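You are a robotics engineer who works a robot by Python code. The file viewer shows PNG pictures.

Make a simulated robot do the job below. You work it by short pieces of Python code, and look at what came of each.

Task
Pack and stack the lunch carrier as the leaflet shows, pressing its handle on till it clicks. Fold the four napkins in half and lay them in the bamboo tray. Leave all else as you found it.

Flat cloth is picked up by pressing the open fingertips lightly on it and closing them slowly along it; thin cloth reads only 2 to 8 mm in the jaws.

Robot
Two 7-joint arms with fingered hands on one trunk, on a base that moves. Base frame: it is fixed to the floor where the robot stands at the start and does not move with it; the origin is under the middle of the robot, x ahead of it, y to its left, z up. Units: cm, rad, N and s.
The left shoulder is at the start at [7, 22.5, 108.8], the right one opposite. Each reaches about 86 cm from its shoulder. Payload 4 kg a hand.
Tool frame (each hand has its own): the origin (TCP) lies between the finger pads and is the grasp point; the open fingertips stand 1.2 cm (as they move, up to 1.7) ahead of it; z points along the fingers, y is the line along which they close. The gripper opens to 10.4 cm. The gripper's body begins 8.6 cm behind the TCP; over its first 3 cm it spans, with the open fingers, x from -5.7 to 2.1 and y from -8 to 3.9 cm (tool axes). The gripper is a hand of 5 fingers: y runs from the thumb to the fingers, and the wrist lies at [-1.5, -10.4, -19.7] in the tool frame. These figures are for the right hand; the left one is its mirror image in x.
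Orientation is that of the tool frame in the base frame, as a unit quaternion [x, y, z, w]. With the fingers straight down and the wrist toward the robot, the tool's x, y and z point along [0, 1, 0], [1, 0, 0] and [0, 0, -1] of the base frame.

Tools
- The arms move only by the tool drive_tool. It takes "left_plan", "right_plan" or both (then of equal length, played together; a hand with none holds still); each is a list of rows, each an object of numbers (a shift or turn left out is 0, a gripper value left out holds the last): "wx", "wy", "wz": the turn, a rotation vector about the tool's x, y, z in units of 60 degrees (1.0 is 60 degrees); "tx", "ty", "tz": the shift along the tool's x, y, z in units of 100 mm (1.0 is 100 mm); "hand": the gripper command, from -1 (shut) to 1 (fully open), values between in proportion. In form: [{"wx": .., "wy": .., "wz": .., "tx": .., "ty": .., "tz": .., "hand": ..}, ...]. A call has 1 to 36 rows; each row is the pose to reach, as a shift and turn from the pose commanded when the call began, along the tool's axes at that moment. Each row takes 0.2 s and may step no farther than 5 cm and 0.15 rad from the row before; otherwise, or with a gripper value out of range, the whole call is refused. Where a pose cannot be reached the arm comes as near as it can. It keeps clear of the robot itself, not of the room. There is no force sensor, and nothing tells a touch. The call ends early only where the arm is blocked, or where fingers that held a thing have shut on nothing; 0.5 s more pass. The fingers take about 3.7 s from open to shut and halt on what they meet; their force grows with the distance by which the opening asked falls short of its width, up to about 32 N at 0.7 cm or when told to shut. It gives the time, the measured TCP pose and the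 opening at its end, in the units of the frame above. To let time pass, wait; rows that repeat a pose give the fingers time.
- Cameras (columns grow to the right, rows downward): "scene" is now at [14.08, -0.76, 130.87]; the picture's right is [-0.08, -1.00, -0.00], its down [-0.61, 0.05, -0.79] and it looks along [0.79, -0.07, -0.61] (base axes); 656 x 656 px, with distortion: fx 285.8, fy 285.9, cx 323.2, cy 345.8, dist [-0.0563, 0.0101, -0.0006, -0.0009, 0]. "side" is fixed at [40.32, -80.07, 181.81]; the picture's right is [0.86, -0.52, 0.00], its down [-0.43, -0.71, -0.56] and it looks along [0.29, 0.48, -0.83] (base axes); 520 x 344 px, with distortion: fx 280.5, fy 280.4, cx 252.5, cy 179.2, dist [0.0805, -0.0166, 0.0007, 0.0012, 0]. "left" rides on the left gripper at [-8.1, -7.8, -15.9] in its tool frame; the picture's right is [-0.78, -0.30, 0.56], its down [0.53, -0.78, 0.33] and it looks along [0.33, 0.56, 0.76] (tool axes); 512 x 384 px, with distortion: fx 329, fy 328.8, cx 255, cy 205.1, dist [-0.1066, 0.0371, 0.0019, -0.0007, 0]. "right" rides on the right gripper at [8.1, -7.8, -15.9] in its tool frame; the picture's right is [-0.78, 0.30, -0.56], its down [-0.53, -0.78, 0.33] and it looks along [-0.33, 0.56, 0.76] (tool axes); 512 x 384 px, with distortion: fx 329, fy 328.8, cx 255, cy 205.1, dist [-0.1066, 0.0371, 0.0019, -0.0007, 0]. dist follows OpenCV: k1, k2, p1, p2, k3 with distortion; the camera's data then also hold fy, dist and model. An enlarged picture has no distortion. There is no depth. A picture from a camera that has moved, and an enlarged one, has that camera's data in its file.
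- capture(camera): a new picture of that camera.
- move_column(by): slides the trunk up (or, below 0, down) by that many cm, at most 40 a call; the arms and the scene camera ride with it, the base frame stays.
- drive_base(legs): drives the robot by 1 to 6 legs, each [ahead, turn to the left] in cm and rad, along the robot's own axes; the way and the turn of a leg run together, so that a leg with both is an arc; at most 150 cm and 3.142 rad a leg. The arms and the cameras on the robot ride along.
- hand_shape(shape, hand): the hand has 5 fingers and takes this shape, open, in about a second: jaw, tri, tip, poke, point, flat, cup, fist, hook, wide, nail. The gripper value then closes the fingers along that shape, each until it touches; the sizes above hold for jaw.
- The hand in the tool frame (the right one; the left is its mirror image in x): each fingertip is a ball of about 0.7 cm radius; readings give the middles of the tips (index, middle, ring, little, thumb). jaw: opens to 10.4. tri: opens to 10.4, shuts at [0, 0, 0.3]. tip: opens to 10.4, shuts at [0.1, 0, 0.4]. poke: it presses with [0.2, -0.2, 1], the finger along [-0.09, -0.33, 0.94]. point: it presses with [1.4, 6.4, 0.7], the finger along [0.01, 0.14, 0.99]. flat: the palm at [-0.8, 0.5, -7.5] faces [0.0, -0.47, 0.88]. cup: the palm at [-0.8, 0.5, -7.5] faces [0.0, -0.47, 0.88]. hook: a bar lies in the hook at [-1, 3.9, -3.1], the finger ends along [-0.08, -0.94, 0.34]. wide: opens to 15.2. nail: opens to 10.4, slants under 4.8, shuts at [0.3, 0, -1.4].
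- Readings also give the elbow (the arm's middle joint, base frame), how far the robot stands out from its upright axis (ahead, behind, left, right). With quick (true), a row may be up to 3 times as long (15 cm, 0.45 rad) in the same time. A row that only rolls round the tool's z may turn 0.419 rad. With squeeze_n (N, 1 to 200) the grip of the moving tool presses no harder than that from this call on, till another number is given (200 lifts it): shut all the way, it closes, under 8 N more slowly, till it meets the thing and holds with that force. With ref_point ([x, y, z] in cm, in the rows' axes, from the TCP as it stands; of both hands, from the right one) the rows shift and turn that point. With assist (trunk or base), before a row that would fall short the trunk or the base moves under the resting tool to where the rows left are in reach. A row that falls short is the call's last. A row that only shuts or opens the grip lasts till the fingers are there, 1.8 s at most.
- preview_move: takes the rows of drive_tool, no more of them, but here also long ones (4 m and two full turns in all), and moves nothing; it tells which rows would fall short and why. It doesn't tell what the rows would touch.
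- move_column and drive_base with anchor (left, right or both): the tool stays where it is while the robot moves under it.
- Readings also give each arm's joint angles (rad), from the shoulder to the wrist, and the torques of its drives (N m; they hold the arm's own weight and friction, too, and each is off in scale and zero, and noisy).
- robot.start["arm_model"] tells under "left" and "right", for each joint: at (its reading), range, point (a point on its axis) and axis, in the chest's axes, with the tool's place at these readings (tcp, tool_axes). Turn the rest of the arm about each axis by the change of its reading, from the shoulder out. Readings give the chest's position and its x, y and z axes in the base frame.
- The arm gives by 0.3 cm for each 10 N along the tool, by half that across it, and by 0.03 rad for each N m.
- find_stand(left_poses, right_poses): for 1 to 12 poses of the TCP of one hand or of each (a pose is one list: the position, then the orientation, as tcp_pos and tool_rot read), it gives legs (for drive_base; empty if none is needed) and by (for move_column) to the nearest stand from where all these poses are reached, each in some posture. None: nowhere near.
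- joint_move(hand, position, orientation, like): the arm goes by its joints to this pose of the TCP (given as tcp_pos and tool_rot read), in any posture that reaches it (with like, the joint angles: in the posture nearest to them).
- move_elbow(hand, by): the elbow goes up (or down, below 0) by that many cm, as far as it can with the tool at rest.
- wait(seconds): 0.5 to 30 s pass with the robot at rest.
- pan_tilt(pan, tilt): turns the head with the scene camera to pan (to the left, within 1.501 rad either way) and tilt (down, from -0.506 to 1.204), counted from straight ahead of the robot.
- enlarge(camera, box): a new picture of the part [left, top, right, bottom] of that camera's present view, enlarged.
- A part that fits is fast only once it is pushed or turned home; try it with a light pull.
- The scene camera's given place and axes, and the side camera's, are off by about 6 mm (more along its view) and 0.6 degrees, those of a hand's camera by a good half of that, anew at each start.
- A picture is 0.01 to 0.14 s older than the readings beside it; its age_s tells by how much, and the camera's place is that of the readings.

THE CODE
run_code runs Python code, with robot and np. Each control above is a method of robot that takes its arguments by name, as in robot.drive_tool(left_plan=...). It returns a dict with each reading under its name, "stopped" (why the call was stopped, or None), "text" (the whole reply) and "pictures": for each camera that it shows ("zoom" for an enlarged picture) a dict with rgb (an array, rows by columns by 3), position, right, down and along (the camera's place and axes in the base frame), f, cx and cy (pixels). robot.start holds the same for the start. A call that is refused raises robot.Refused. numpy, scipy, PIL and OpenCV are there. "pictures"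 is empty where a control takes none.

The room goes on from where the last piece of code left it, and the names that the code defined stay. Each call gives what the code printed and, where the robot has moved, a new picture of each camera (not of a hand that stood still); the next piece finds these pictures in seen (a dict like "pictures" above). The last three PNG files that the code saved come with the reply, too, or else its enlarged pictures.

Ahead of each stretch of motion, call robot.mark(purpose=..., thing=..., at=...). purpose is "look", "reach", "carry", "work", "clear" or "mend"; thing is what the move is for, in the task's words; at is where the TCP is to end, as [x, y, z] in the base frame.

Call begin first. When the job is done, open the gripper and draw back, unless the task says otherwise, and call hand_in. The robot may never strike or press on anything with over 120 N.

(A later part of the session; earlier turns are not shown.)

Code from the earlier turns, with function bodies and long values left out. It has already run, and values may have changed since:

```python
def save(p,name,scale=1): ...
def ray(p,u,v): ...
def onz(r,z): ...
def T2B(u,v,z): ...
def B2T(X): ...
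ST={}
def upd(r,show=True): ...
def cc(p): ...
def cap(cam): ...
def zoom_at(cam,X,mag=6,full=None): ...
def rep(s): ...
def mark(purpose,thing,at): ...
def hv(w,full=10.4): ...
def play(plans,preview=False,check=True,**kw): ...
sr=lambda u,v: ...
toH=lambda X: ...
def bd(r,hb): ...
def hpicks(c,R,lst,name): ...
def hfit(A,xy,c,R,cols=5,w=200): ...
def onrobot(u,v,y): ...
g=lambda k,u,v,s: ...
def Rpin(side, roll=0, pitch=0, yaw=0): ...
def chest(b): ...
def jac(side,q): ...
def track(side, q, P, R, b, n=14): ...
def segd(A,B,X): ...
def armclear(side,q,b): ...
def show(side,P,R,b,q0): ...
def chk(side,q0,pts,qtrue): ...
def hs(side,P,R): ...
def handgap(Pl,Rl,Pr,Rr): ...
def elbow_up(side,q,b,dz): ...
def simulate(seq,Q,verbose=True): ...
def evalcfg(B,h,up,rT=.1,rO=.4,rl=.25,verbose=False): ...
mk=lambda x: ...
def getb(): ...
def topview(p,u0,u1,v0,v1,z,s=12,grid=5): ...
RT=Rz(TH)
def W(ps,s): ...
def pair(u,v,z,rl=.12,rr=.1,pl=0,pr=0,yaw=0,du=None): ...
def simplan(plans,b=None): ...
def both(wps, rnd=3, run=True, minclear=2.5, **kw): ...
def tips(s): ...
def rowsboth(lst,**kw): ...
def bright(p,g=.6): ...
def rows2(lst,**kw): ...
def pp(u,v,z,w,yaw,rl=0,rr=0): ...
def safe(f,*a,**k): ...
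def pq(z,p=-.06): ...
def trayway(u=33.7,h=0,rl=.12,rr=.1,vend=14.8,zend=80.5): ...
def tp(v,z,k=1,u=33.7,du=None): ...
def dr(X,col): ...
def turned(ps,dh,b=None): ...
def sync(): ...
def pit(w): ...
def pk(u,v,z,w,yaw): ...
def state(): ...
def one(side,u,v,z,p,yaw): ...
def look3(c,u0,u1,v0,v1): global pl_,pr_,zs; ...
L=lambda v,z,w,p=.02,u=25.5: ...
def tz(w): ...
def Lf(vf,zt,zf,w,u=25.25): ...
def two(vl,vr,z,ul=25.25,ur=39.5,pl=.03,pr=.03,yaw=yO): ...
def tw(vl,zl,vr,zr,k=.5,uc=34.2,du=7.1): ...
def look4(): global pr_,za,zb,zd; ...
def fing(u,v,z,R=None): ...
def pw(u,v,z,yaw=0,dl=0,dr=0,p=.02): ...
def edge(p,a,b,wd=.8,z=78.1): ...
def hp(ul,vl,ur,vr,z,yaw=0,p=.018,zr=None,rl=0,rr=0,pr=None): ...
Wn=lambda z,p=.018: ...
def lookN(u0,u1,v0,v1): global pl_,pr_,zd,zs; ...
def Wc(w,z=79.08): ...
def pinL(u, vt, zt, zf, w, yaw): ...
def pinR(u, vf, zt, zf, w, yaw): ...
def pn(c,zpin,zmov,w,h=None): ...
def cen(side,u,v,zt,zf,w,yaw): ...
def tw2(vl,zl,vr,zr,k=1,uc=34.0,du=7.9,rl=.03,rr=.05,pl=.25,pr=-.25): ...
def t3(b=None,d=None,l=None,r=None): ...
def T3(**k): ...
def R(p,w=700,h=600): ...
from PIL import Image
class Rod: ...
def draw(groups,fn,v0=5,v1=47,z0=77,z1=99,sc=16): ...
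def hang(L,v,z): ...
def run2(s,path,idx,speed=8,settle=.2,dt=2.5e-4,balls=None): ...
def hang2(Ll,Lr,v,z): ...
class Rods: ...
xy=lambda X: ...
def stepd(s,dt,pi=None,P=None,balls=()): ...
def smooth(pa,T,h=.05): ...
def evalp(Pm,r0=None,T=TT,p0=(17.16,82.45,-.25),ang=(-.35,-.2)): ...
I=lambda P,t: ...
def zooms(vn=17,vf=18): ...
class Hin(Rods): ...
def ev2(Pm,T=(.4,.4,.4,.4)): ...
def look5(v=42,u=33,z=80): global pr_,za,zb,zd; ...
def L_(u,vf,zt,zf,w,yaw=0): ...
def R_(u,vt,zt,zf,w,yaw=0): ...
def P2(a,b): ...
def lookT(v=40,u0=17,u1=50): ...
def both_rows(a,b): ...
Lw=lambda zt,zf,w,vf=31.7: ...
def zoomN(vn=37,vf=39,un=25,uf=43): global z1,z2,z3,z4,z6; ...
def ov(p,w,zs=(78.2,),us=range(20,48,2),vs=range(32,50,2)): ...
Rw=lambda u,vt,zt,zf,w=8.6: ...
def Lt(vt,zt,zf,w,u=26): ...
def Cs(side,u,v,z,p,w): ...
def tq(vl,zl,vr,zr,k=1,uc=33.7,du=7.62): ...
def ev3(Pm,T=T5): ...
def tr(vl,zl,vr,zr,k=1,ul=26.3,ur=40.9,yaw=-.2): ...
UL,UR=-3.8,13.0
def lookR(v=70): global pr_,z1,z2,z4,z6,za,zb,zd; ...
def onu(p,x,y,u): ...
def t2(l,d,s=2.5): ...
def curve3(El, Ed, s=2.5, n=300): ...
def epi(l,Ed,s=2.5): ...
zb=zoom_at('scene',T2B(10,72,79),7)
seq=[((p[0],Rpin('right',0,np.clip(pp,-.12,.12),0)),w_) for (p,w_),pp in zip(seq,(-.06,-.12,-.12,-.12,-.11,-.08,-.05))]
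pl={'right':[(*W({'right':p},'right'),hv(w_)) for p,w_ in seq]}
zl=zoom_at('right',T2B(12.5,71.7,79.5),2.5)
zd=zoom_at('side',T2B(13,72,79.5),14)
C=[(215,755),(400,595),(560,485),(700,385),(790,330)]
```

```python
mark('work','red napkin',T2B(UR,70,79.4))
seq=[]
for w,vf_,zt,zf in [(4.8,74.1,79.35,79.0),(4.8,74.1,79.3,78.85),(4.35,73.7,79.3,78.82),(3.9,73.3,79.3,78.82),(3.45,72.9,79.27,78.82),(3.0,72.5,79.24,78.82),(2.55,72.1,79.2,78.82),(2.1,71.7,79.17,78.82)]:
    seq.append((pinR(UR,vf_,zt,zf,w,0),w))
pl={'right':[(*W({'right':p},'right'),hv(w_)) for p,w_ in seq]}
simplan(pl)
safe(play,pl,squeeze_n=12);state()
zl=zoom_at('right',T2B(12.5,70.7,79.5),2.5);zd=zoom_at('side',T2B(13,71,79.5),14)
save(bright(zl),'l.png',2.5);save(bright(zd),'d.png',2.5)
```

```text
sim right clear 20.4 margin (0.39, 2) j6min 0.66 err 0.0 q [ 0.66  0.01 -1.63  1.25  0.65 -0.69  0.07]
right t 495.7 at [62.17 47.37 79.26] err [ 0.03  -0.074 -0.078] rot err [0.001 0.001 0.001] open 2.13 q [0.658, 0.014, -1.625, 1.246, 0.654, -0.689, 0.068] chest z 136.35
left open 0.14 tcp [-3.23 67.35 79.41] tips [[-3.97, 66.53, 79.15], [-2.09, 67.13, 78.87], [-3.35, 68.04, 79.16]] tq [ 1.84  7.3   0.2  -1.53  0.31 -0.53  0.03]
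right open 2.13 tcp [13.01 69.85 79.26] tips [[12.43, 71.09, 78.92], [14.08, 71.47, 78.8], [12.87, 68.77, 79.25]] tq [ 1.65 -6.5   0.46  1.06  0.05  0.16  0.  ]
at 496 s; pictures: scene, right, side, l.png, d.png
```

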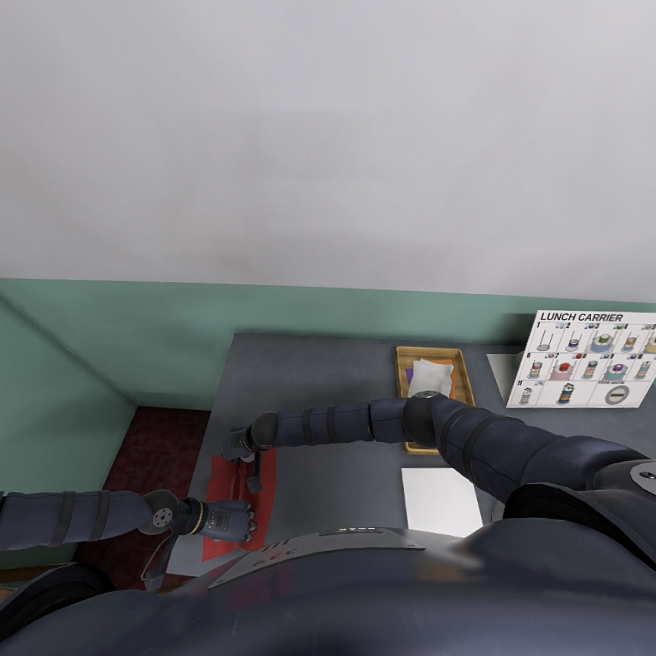

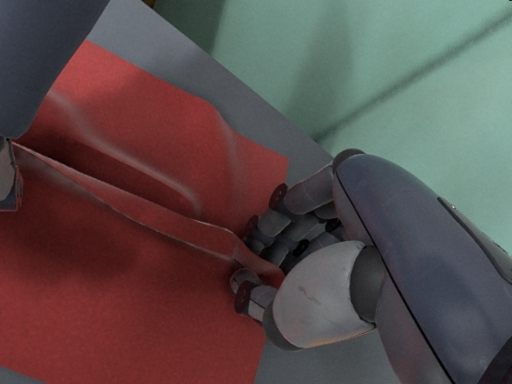

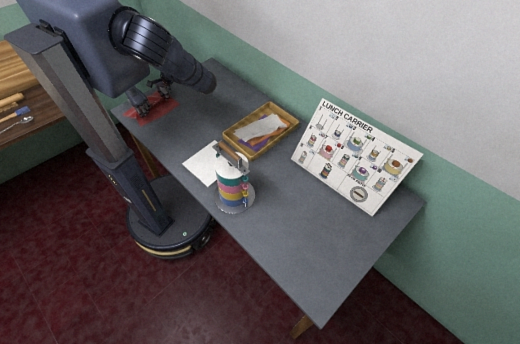

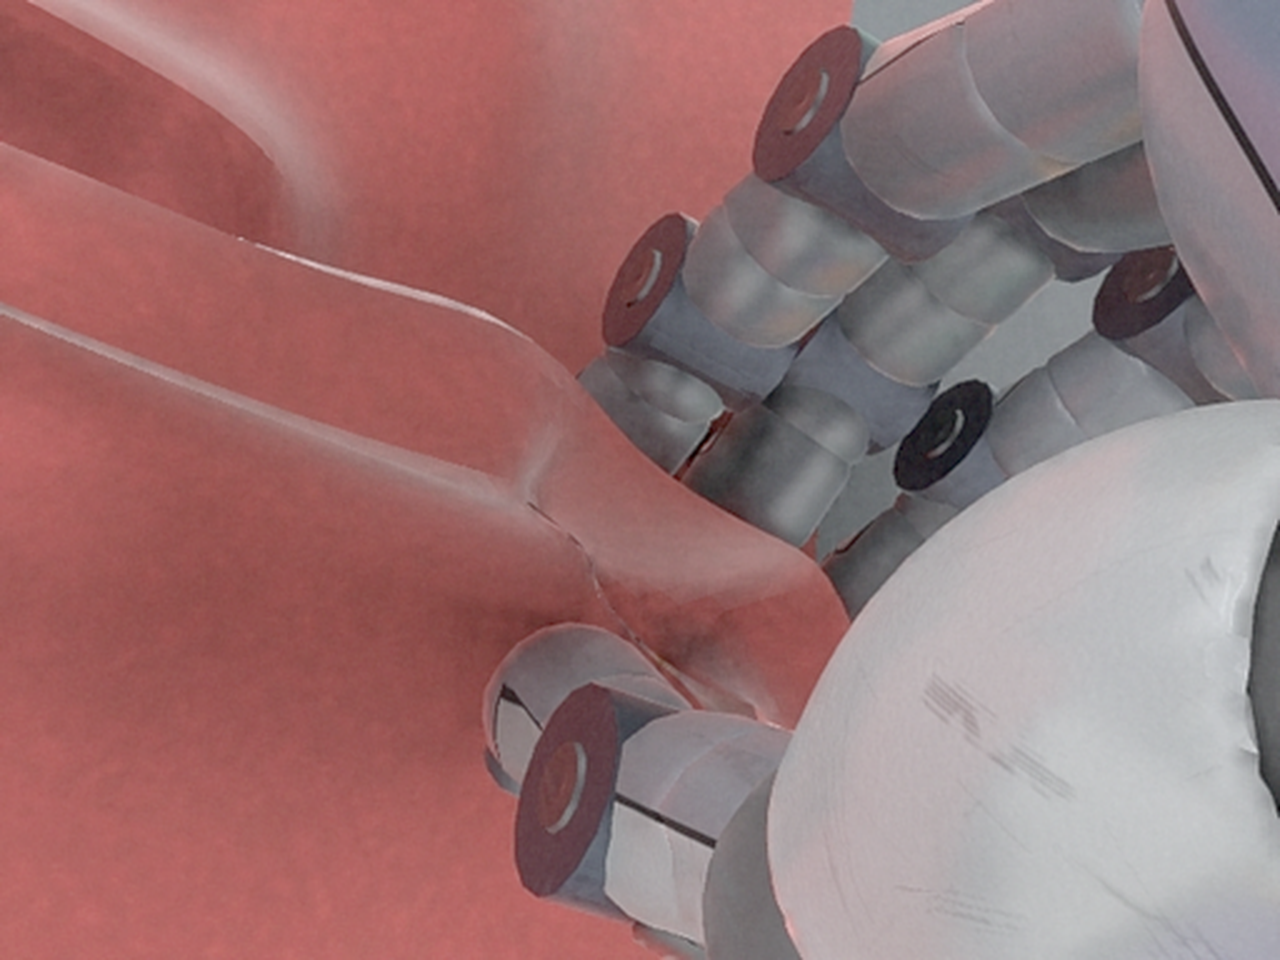

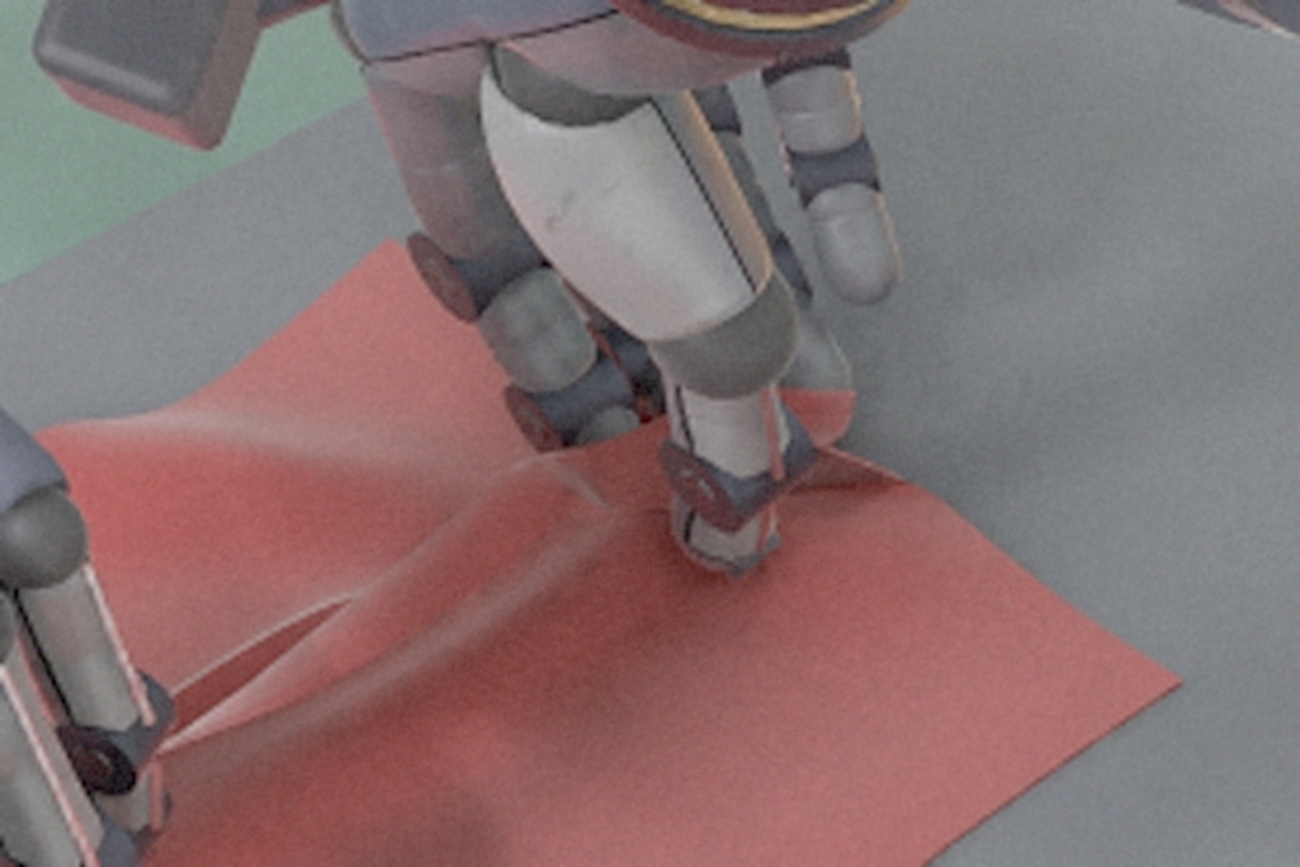

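```python
mark('work','red napkin',T2B(UR,70.1,79.4))
seq=[Cs('right',UR,70.0,79.36,-.04,1.7),Cs('right',UR,70.1,79.38,0.0,1.3)]
seq+=[(seq[-1][0],0)]
pl={'right':[(*W({'right':p},'right'),hv(w_)) for p,w_ in seq]}
safe(play,pl,squeeze_n=12)
upd(robot.wait(seconds=1.0));state()
zl=zoom_at('right',T2B(12.5,70.2,79.5),2.5);zd=zoom_at('side',T2B(13,71,79.5),14);zl2=zoom_at('left',T2B(-3.5,67.4,79.5),2.5)
Image.fromarray(np.hstack([R(zl2,640)[:426],R(zl,640)[:426],R(zd,640)[:426]])).save('b2.png')
print(getb(),ST['chest'] if 'chest' in ST else [k for k in ST])
```

```text
right t 498.2 at [62.14 47.62 79.47] err [0.037 0.01  0.09 ] rot err [ 0.002 -0.004  0.001] open 0.0 q [0.641, 0.042, -1.613, 1.269, 0.628, -0.625, 0.066] chest z 136.36
left open 0.14 tcp [-3.23 67.34 79.42] tips [[-3.97, 66.52, 79.16], [-2.09, 67.12, 78.88], [-3.35, 68.03, 79.17]] tq [ 1.45  7.07 -0.21 -1.89  0.37 -0.6   0.02]
right open 0.0 tcp [13.05 70.1  79.46] tips [[12.66, 70.58, 78.9], [14.14, 70.34, 79.01], [13.13, 69.22, 79.07]] tq [ 0.89 -5.17 -0.27  0.58  0.03 -0.06 -0.01]
(np.float64(-16.40986945990353), np.float64(46.00710507689092), 0.21864848556549796, np.float64(136.35)) ['stopped', 't', 'left_tcp_pos', 'left_tool_rot', 'left_opening', 'left_shape', 'left_fingertips', 'left_joint angles', 'left_joint torques', 'left_elbow', 'right_tcp_pos', 'right_tool_rot', 'right_opening', 'right_shape', 'right_fingertips', 'right_joint angles', 'right_joint torques', 'right_elbow', 'trunk travel left (down, up)', 'robot x, y, heading', 'stands out', 'chest position', 'chest axes', 'head pan, tilt', 'arm_model', "right joints allow a turn about the tool's z of", "left joints allow a turn about the tool's z of", 'left hand out of reach, approached as far as the arm can', 'stopped in row 5 (right hand)',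 'stopped in row 15 (left hand)', 'stopped in row 1 (right hand)', 'taken']
at 499 s; pictures: scene, right, side, b2.png
```

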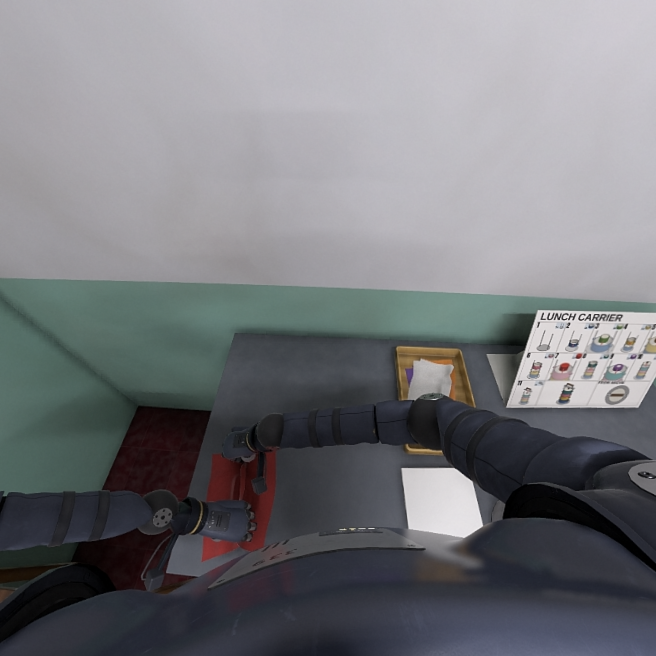

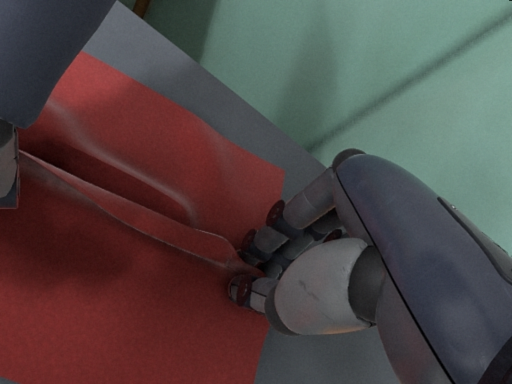

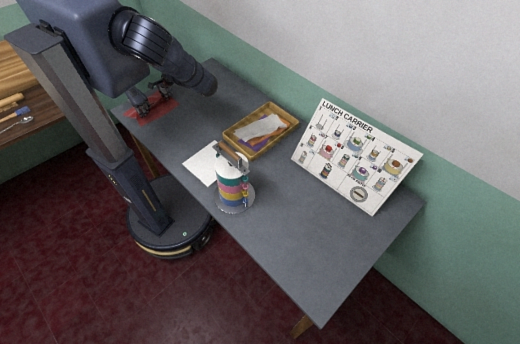

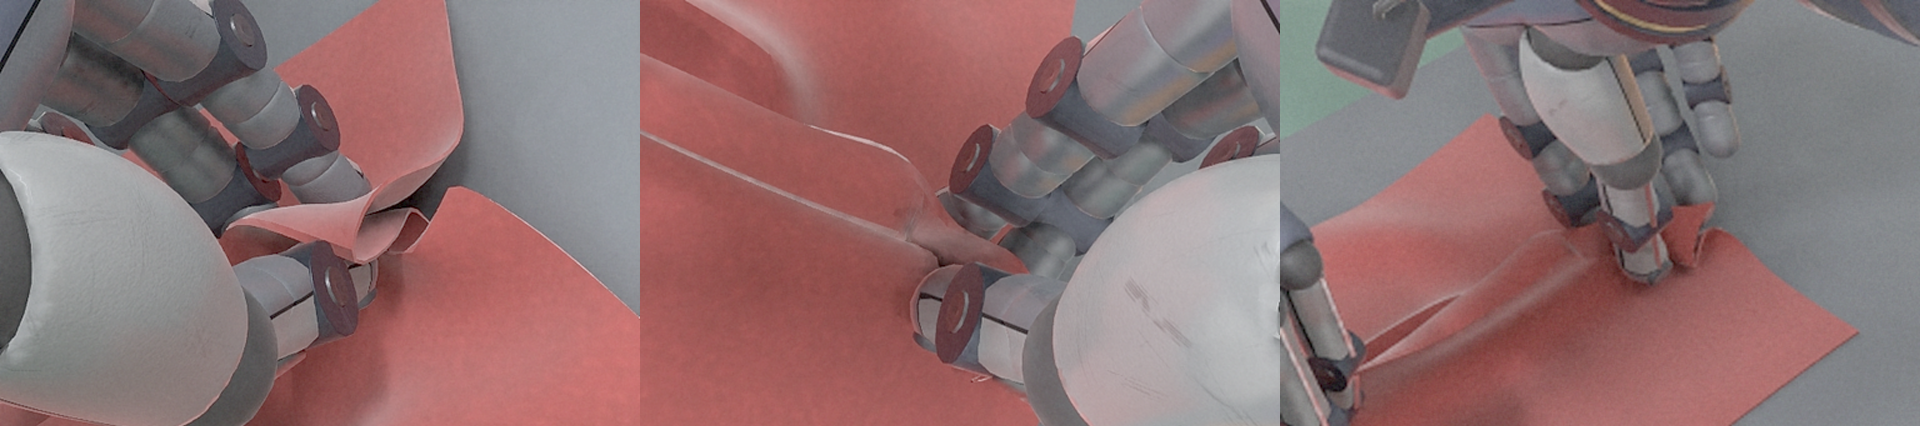

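```python
mark('carry','red napkin',T2B(-2.6,66,93))
wps=[(hp(-3.2,67.35,13.0,70.1,80.6,0,0.0),-1,3.),(hp(-3.0,67.3,12.9,69.8,83.5,0.03,0.0),-1,5.),(hp(-2.7,66.5,13.2,67.5,89,0.03,0.0),-1,8.),(hp(-2.5,65.0,13.5,65.3,93.5,0.0,0.0),-1,8.)]
both(wps,run=False)
```

```text
  sim left clear 62.9 margin (0.13, 4) j6min 0.21 err 0.0 q [ 0.84  1.21 -1.88  2.38  0.99 -0.59 -0.62]
  sim right clear 19.0 margin (0.45, 2) j6min 0.64 err 0.0 q [ 0.79  0.26 -1.52  1.83  0.67 -0.97  0.22]
  hand gap 6.0
7 rows; every row is in reach
left fingertips at the last pose, as now bent (base frame): [[47.5, 38.4, 93.2], [49.2, 39.3, 93.0], [50.8, 39.9, 93.4], [52.2, 40.0, 94.7], [47.8, 40.0, 93.3]]
right fingertips at the last pose, as now bent (base frame): [[63.1, 43.4, 92.9], [64.7, 43.4, 93.0], [66.3, 43.5, 93.3], [67.7, 44.0, 94.6], [64.0, 42.1, 93.0]]
at 499 s; pictures: scene, side
```

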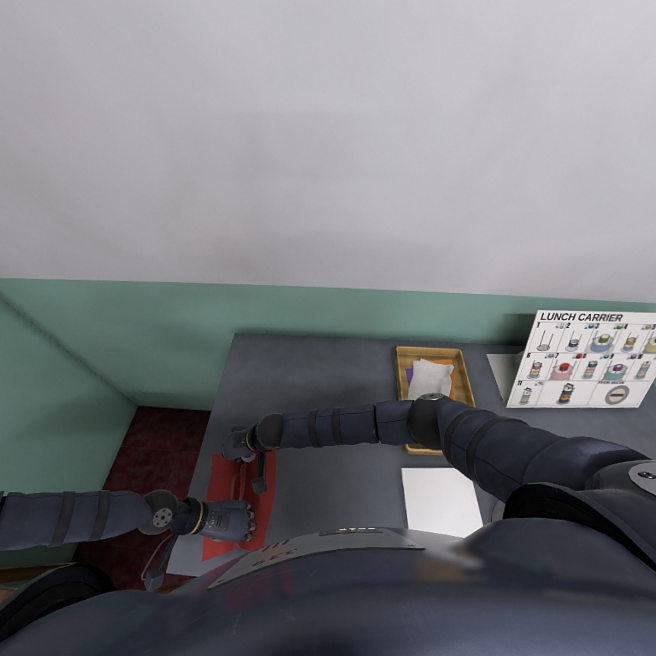

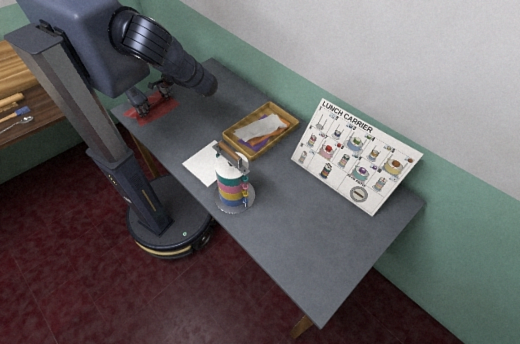

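```python
mark('carry','red napkin',T2B(1.5,64,92.5))
wps=[(hp(-3.2,67.35,13.0,70.1,80.6,0,0.0),-1,.7),(hp(-3.0,67.3,12.9,69.8,83.5,0.03,0.0),-1,1.2),(hp(-2.0,66.8,13.9,68.0,88.5,0.03,0.0),-1,2.),(hp(1.5,64.0,17.5,64.3,92.5,0.0,0.0),-1,2.5)]
safe(both,wps,squeeze_n=12);state()
za=cap('left');pr_=cap('right');zb=zoom_at('scene',T2B(9,64,86),4);zd=zoom_at('side',T2B(9,64,87),7)
save(bright(zd),'d.png',2);save(bright(zb),'b.png',1.6)
Image.fromarray(np.hstack([R(za,900),R(pr_,900)])).save('b2.png')
```

```text
sim left clear 61.8 margin (0.23, 4) j6min 0.21 err 0.0 q [ 0.88  1.1  -1.83  2.29  1.09 -0.61 -0.64]
  sim right clear 19.5 margin (0.45, 2) j6min 0.64 err 0.0 q [ 0.83  0.3  -1.51  1.75  0.78 -0.89  0.12]
  hand gap 5.9
left t 501.9 at [52.12 39.24 92.53] err [-0.066  0.063  0.03 ] rot err [ 0.002 -0.002 -0.001] open 0.14 q [0.857, 1.11, -1.813, 2.292, 1.089, -0.62, -0.642] chest z 136.36
right t 501.9 at [67.73 42.82 92.38] err [-0.016 -0.095 -0.12 ] rot err [0.004 0.    0.005] open 0.0 q [0.838, 0.311, -1.525, 1.752, 0.782, -0.871, 0.117] chest z 136.36
left open 0.14 tcp [ 1.45 64.08 92.53] tips [[0.71, 63.27, 92.22], [2.59, 63.9, 91.98], [1.32, 64.78, 92.32]] tq [ 2.08  5.65  2.19 -1.3   0.81  0.01 -0.09]
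right open 0.0 tcp [17.46 64.21 92.38] tips [[16.98, 64.73, 91.79], [18.57, 64.52, 91.96], [17.55, 63.33, 91.99]] tq [ 4.12 -3.46  1.99  0.76  0.03  0.21  0.03]
at 502 s; pictures: scene, right, left, side, d.png, b.png, b2.png
```

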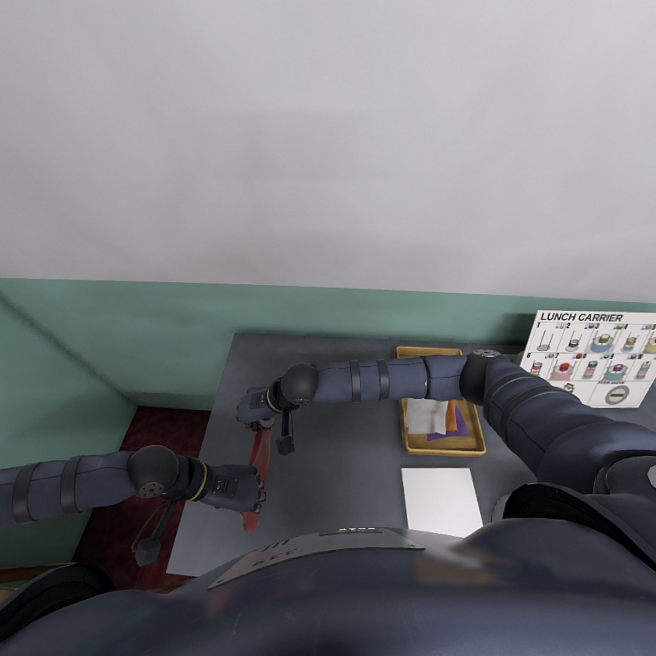

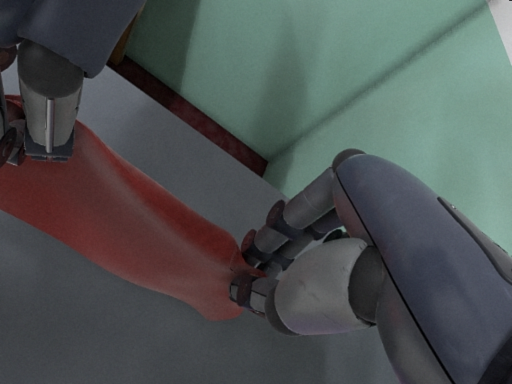

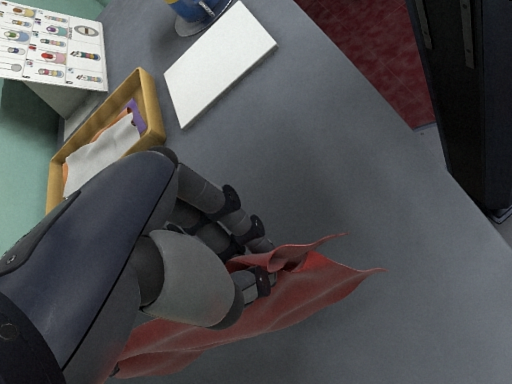

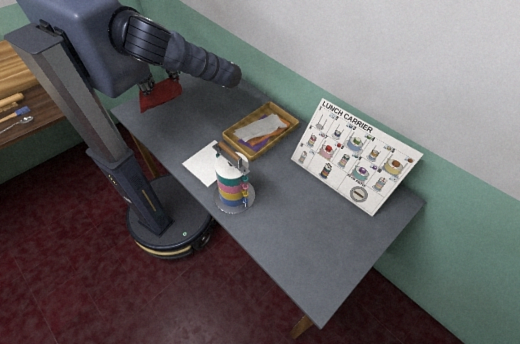

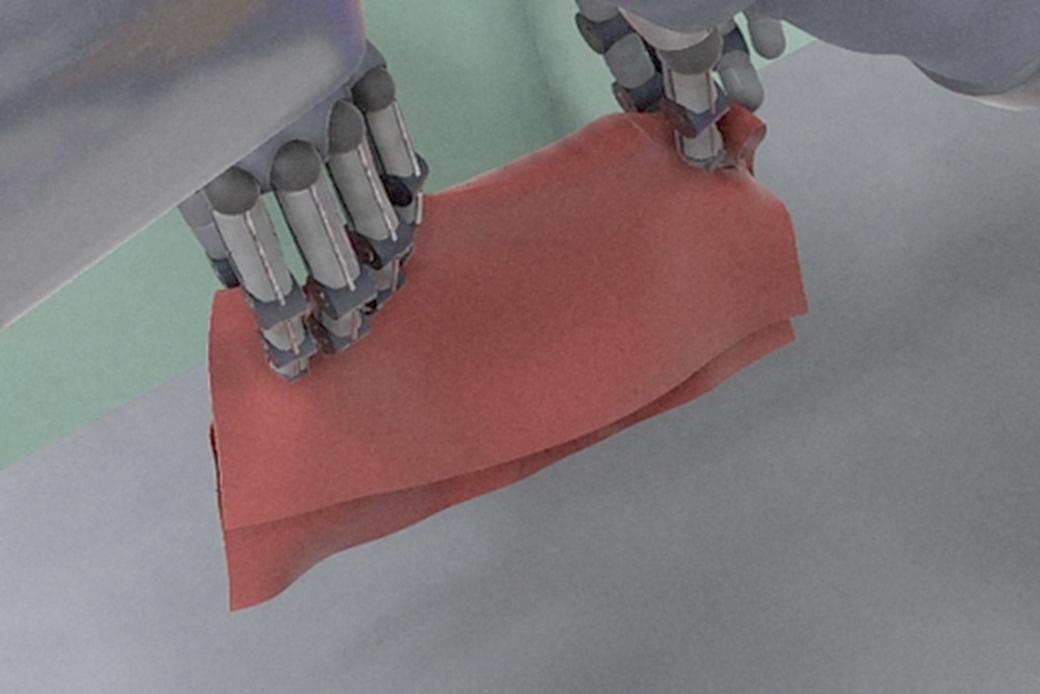

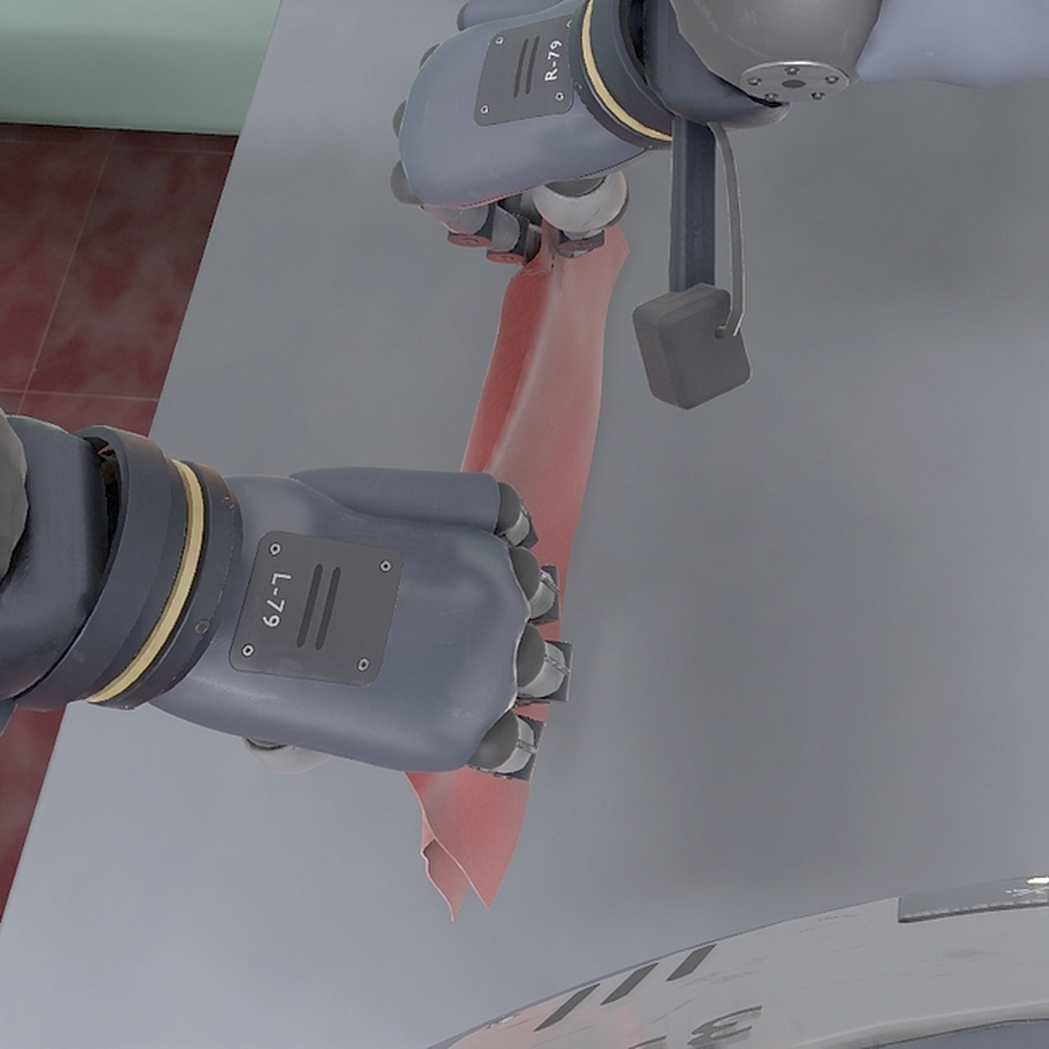

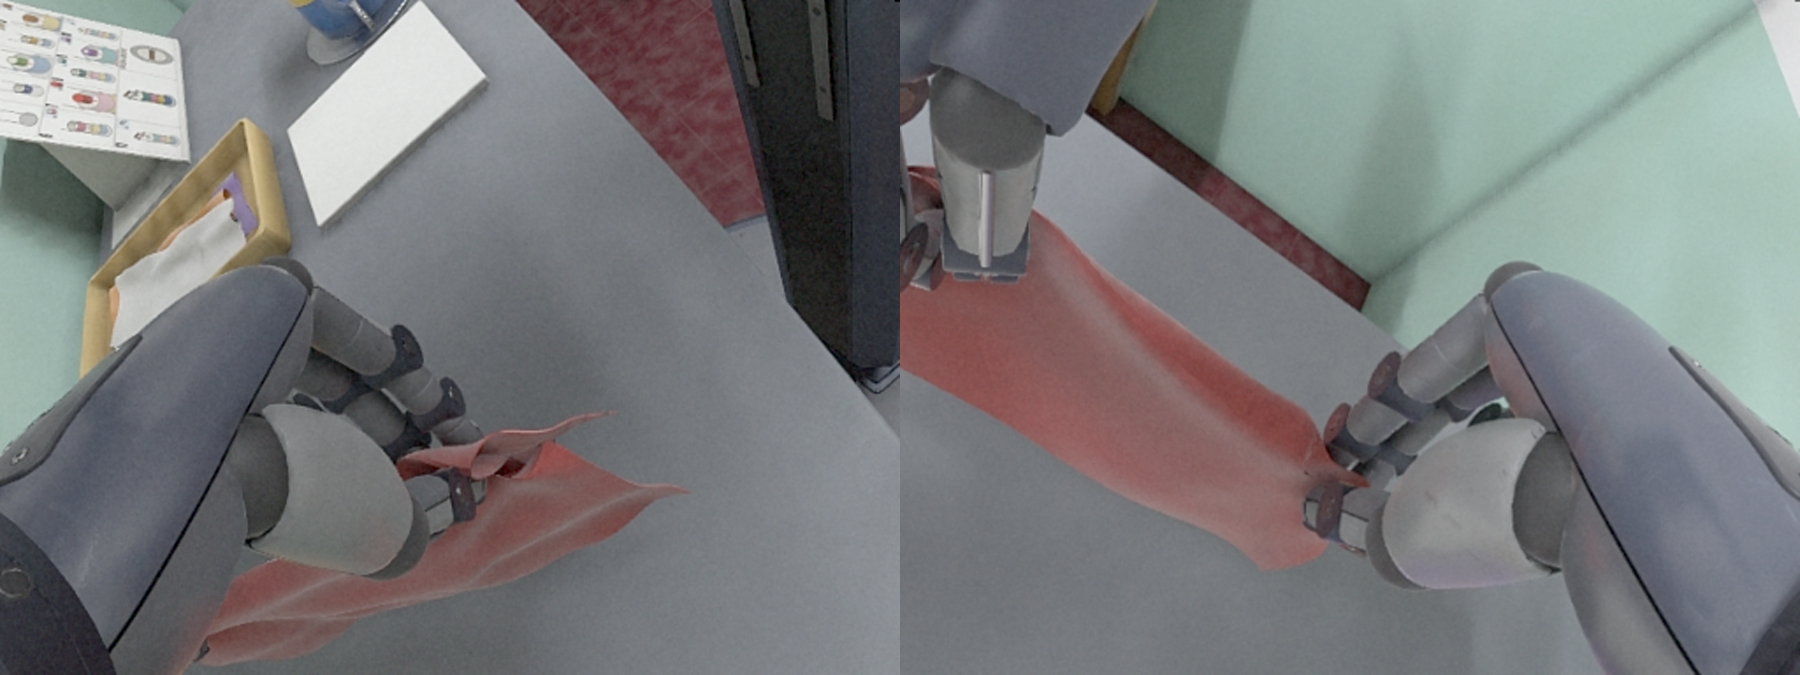

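```python
s=2/(900/512)
NR=T3(d=(225,529),l=(614*s,412*s),b=(489,908));NL=T3(d=(231,610),l=(690*s,491*s),b=(453,919))
print('near right',NR,'near left',NL)
def onv(p,x,y,v):
    o,d=ray(cc(p),x,y);o=B2T(o);d=RT.T@d;return o+d*(v-o[1])/d[1]
for nm,q in [('fr',(807,313)),('fl',(794,339)),('crest far',(765,125)),('crest near',(217,291)),('crest mid',(520,160))]:
    print(nm,[onv(zd,q[0]/2,q[1]/2,v).round(1).tolist() for v in (63,64,65)])
print(T3(d=(807,313),b=(628,252)))
zl=zoom_at('left',T2B(0,64,91),3);save(bright(zl),'l.png',2)
zd2=zoom_at('side',T2B(19,64,90),14);save(bright(zd2),'d2.png',2)
```

```text
near right (array([-3.49, 63.13, 87.27]), [0.08, 0.08, 0.06]) near left (array([-3.8 , 65.72, 81.79]), [0.27, 0.14, 0.19])
fr [[19.7, 63.0, 83.5], [20.2, 64.0, 82.6], [20.7, 65.0, 81.8]]
fl [[19.0, 63.0, 82.7], [19.4, 64.0, 81.9], [19.9, 65.0, 81.0]]
crest far [[20.0, 63.0, 91.7], [20.5, 64.0, 90.9], [21.0, 65.0, 90.1]]
crest near [[-0.7, 63.0, 95.9], [-0.4, 64.0, 95.1], [-0.1, 65.0, 94.4]]
crest mid [[10.7, 63.0, 95.0], [11.1, 64.0, 94.3], [11.6, 65.0, 93.5]]
(array([19.72, 62.75, 83.73]), [0.09, 0.09])
at 503 s; pictures: l.png, d2.png
```

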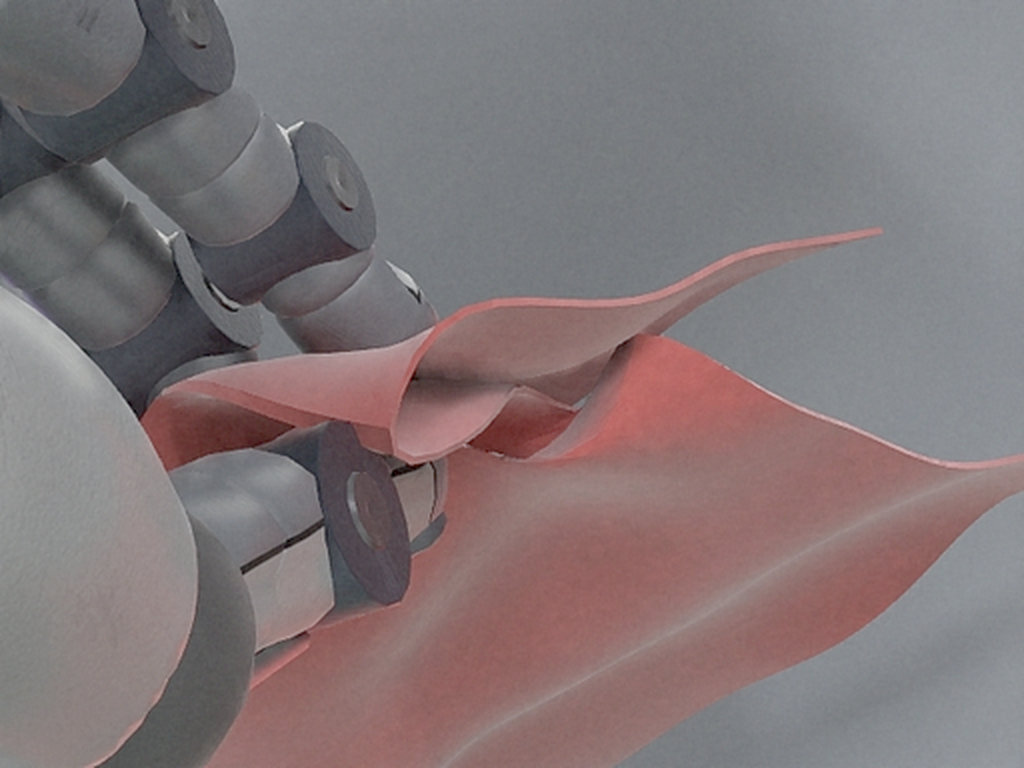

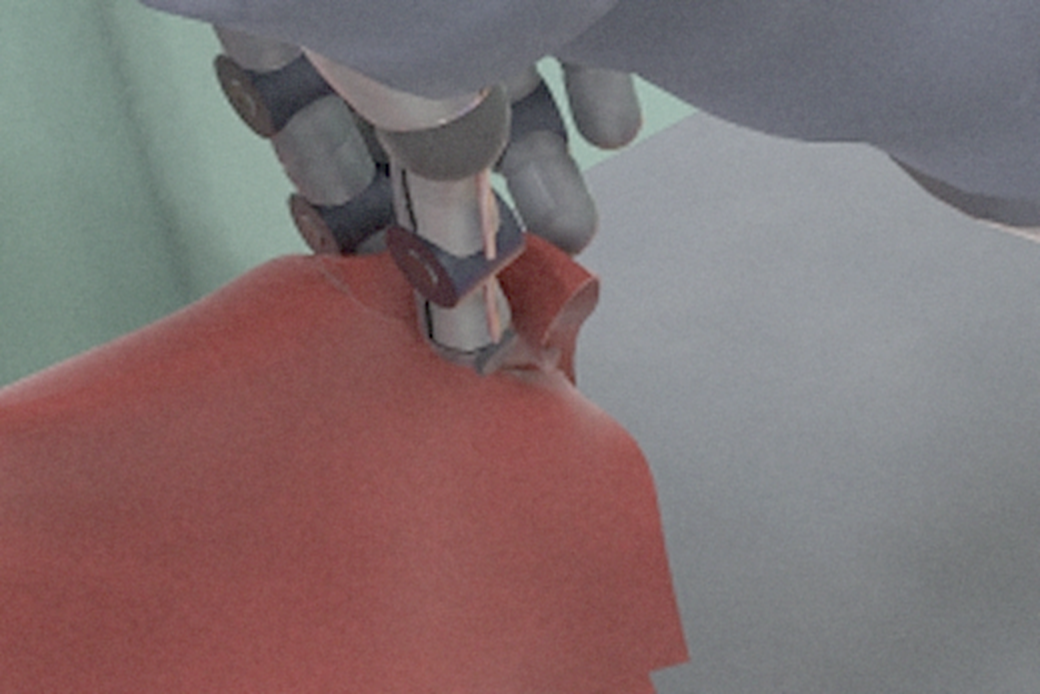

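```python
def pr2(vl,zl,vr,zr,pl,pr,D=16.0,ul=1.5,rl=0,rr=0,yl=None):
    du=np.sqrt(D**2-(vr-vl)**2-(zr-zl)**2);yaw=np.arctan2(vr-vl,du)*.6 if yl is None else yl
    return {'left':(np.array([ul,vl,zl]),Rpin('left',rl,pl,yaw)),'right':(np.array([ul+du,vr,zr]),Rpin('right',rr,pr,yaw))}
wps=[(pr2(63.3,89.3,63.7,90.0,.05,-.03),-1,1.6),(pr2(60.5,86.8,61.3,88.7,.25,-.17,rr=.05),-1,1.4),(pr2(57.0,84.7,58.2,87.8,.5,-.33,rr=.1),-1,1.2)]
both(wps,run=False)
```

```text
sim left clear 61.8 margin (0.25, 4) j6min 0.3 err 0.0 q [ 0.35  0.91 -1.48  1.79  2.3  -0.51 -2.06]
  sim right clear 19.5 margin (0.67, 2) j6min 0.86 err 0.0 q [ 0.87  0.27 -1.65  1.72  0.73 -1.13  0.13]
  hand gap 6.7
14 rows; every row is in reach
left fingertips at the last pose, as now bent (base frame): [[53.2, 31.3, 84.9], [54.8, 32.2, 84.4], [56.4, 33.0, 84.7], [57.6, 33.8, 85.9], [53.4, 32.8, 84.2]]
right fingertips at the last pose, as now bent (base frame): [[68.3, 37.0, 87.0], [69.8, 37.3, 87.3], [71.4, 37.6, 87.9], [72.5, 38.5, 89.2], [69.2, 35.9, 87.6]]
at 503 s; pictures: scene, side
```

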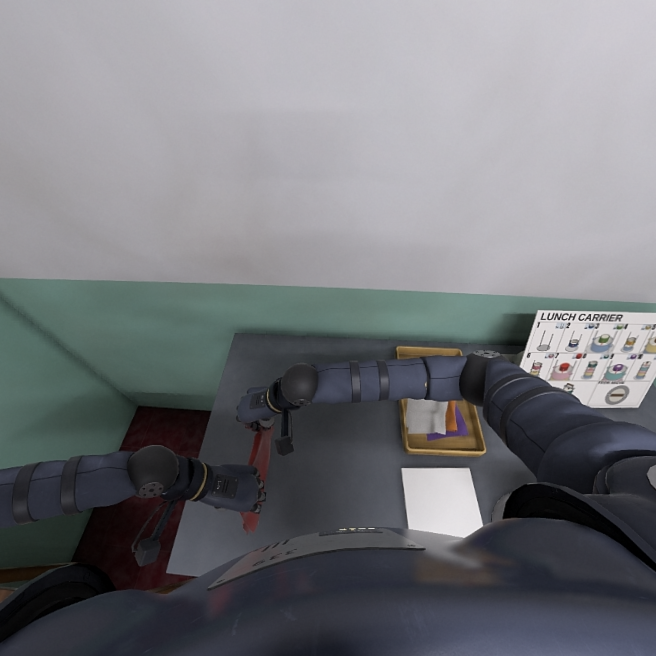

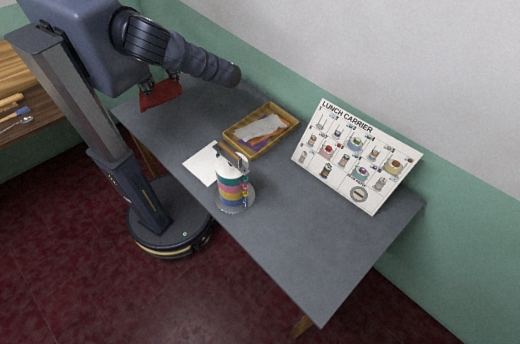

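```python
mark('mend','red napkin',T2B(1.5,57,84.7))
safe(both,wps,squeeze_n=12);state()
def look6(u=3,v=58,z=82,zs=8):
    global za,zb,pr_,zd
    za=cap('left');pr_=cap('right');zb=zoom_at('scene',T2B(u,v,z),4);zd=zoom_at('side',T2B(u+3,v,z),zs)
    save(bright(za),'l.png',2);save(bright(zb),'b.png',1.6);save(bright(zd),'d.png',2)
look6()
```

```text
sim left clear 61.8 margin (0.25, 4) j6min 0.3 err 0.0 q [ 0.35  0.91 -1.48  1.79  2.3  -0.51 -2.06]
  sim right clear 19.5 margin (0.67, 2) j6min 0.86 err 0.0 q [ 0.87  0.27 -1.65  1.72  0.73 -1.13  0.13]
  hand gap 6.7
left t 506.3 at [53.72 32.37 84.78] err [0.027 0.029 0.08 ] rot err [ 0.001 -0.004 -0.003] open 0.14 q [0.34, 0.915, -1.464, 1.794, 2.288, -0.513, -2.053] chest z 136.33
right t 506.3 at [68.74 36.88 87.68] err [ 0.021 -0.003 -0.12 ] rot err [ 0.003 -0.002 -0.004] open 0.0 q [0.88, 0.264, -1.665, 1.717, 0.721, -1.124, 0.14] chest z 136.33
left open 0.14 tcp [ 1.53 57.02 84.78] tips [[0.83, 56.13, 84.89], [2.69, 56.65, 84.39], [1.38, 57.53, 84.26]] tq [ 1.38  6.44  1.42 -0.91  0.74 -1.08  0.04]
right open 0.0 tcp [17.17 58.19 87.68] tips [[16.74, 58.46, 86.91], [18.31, 58.43, 87.3], [17.33, 57.24, 87.6]] tq [ 3.48 -3.57  1.91  0.63 -0.07 -0.13  0.03]
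at 506 s; pictures: scene, right, left, side, l.png, b.png, d.png
```

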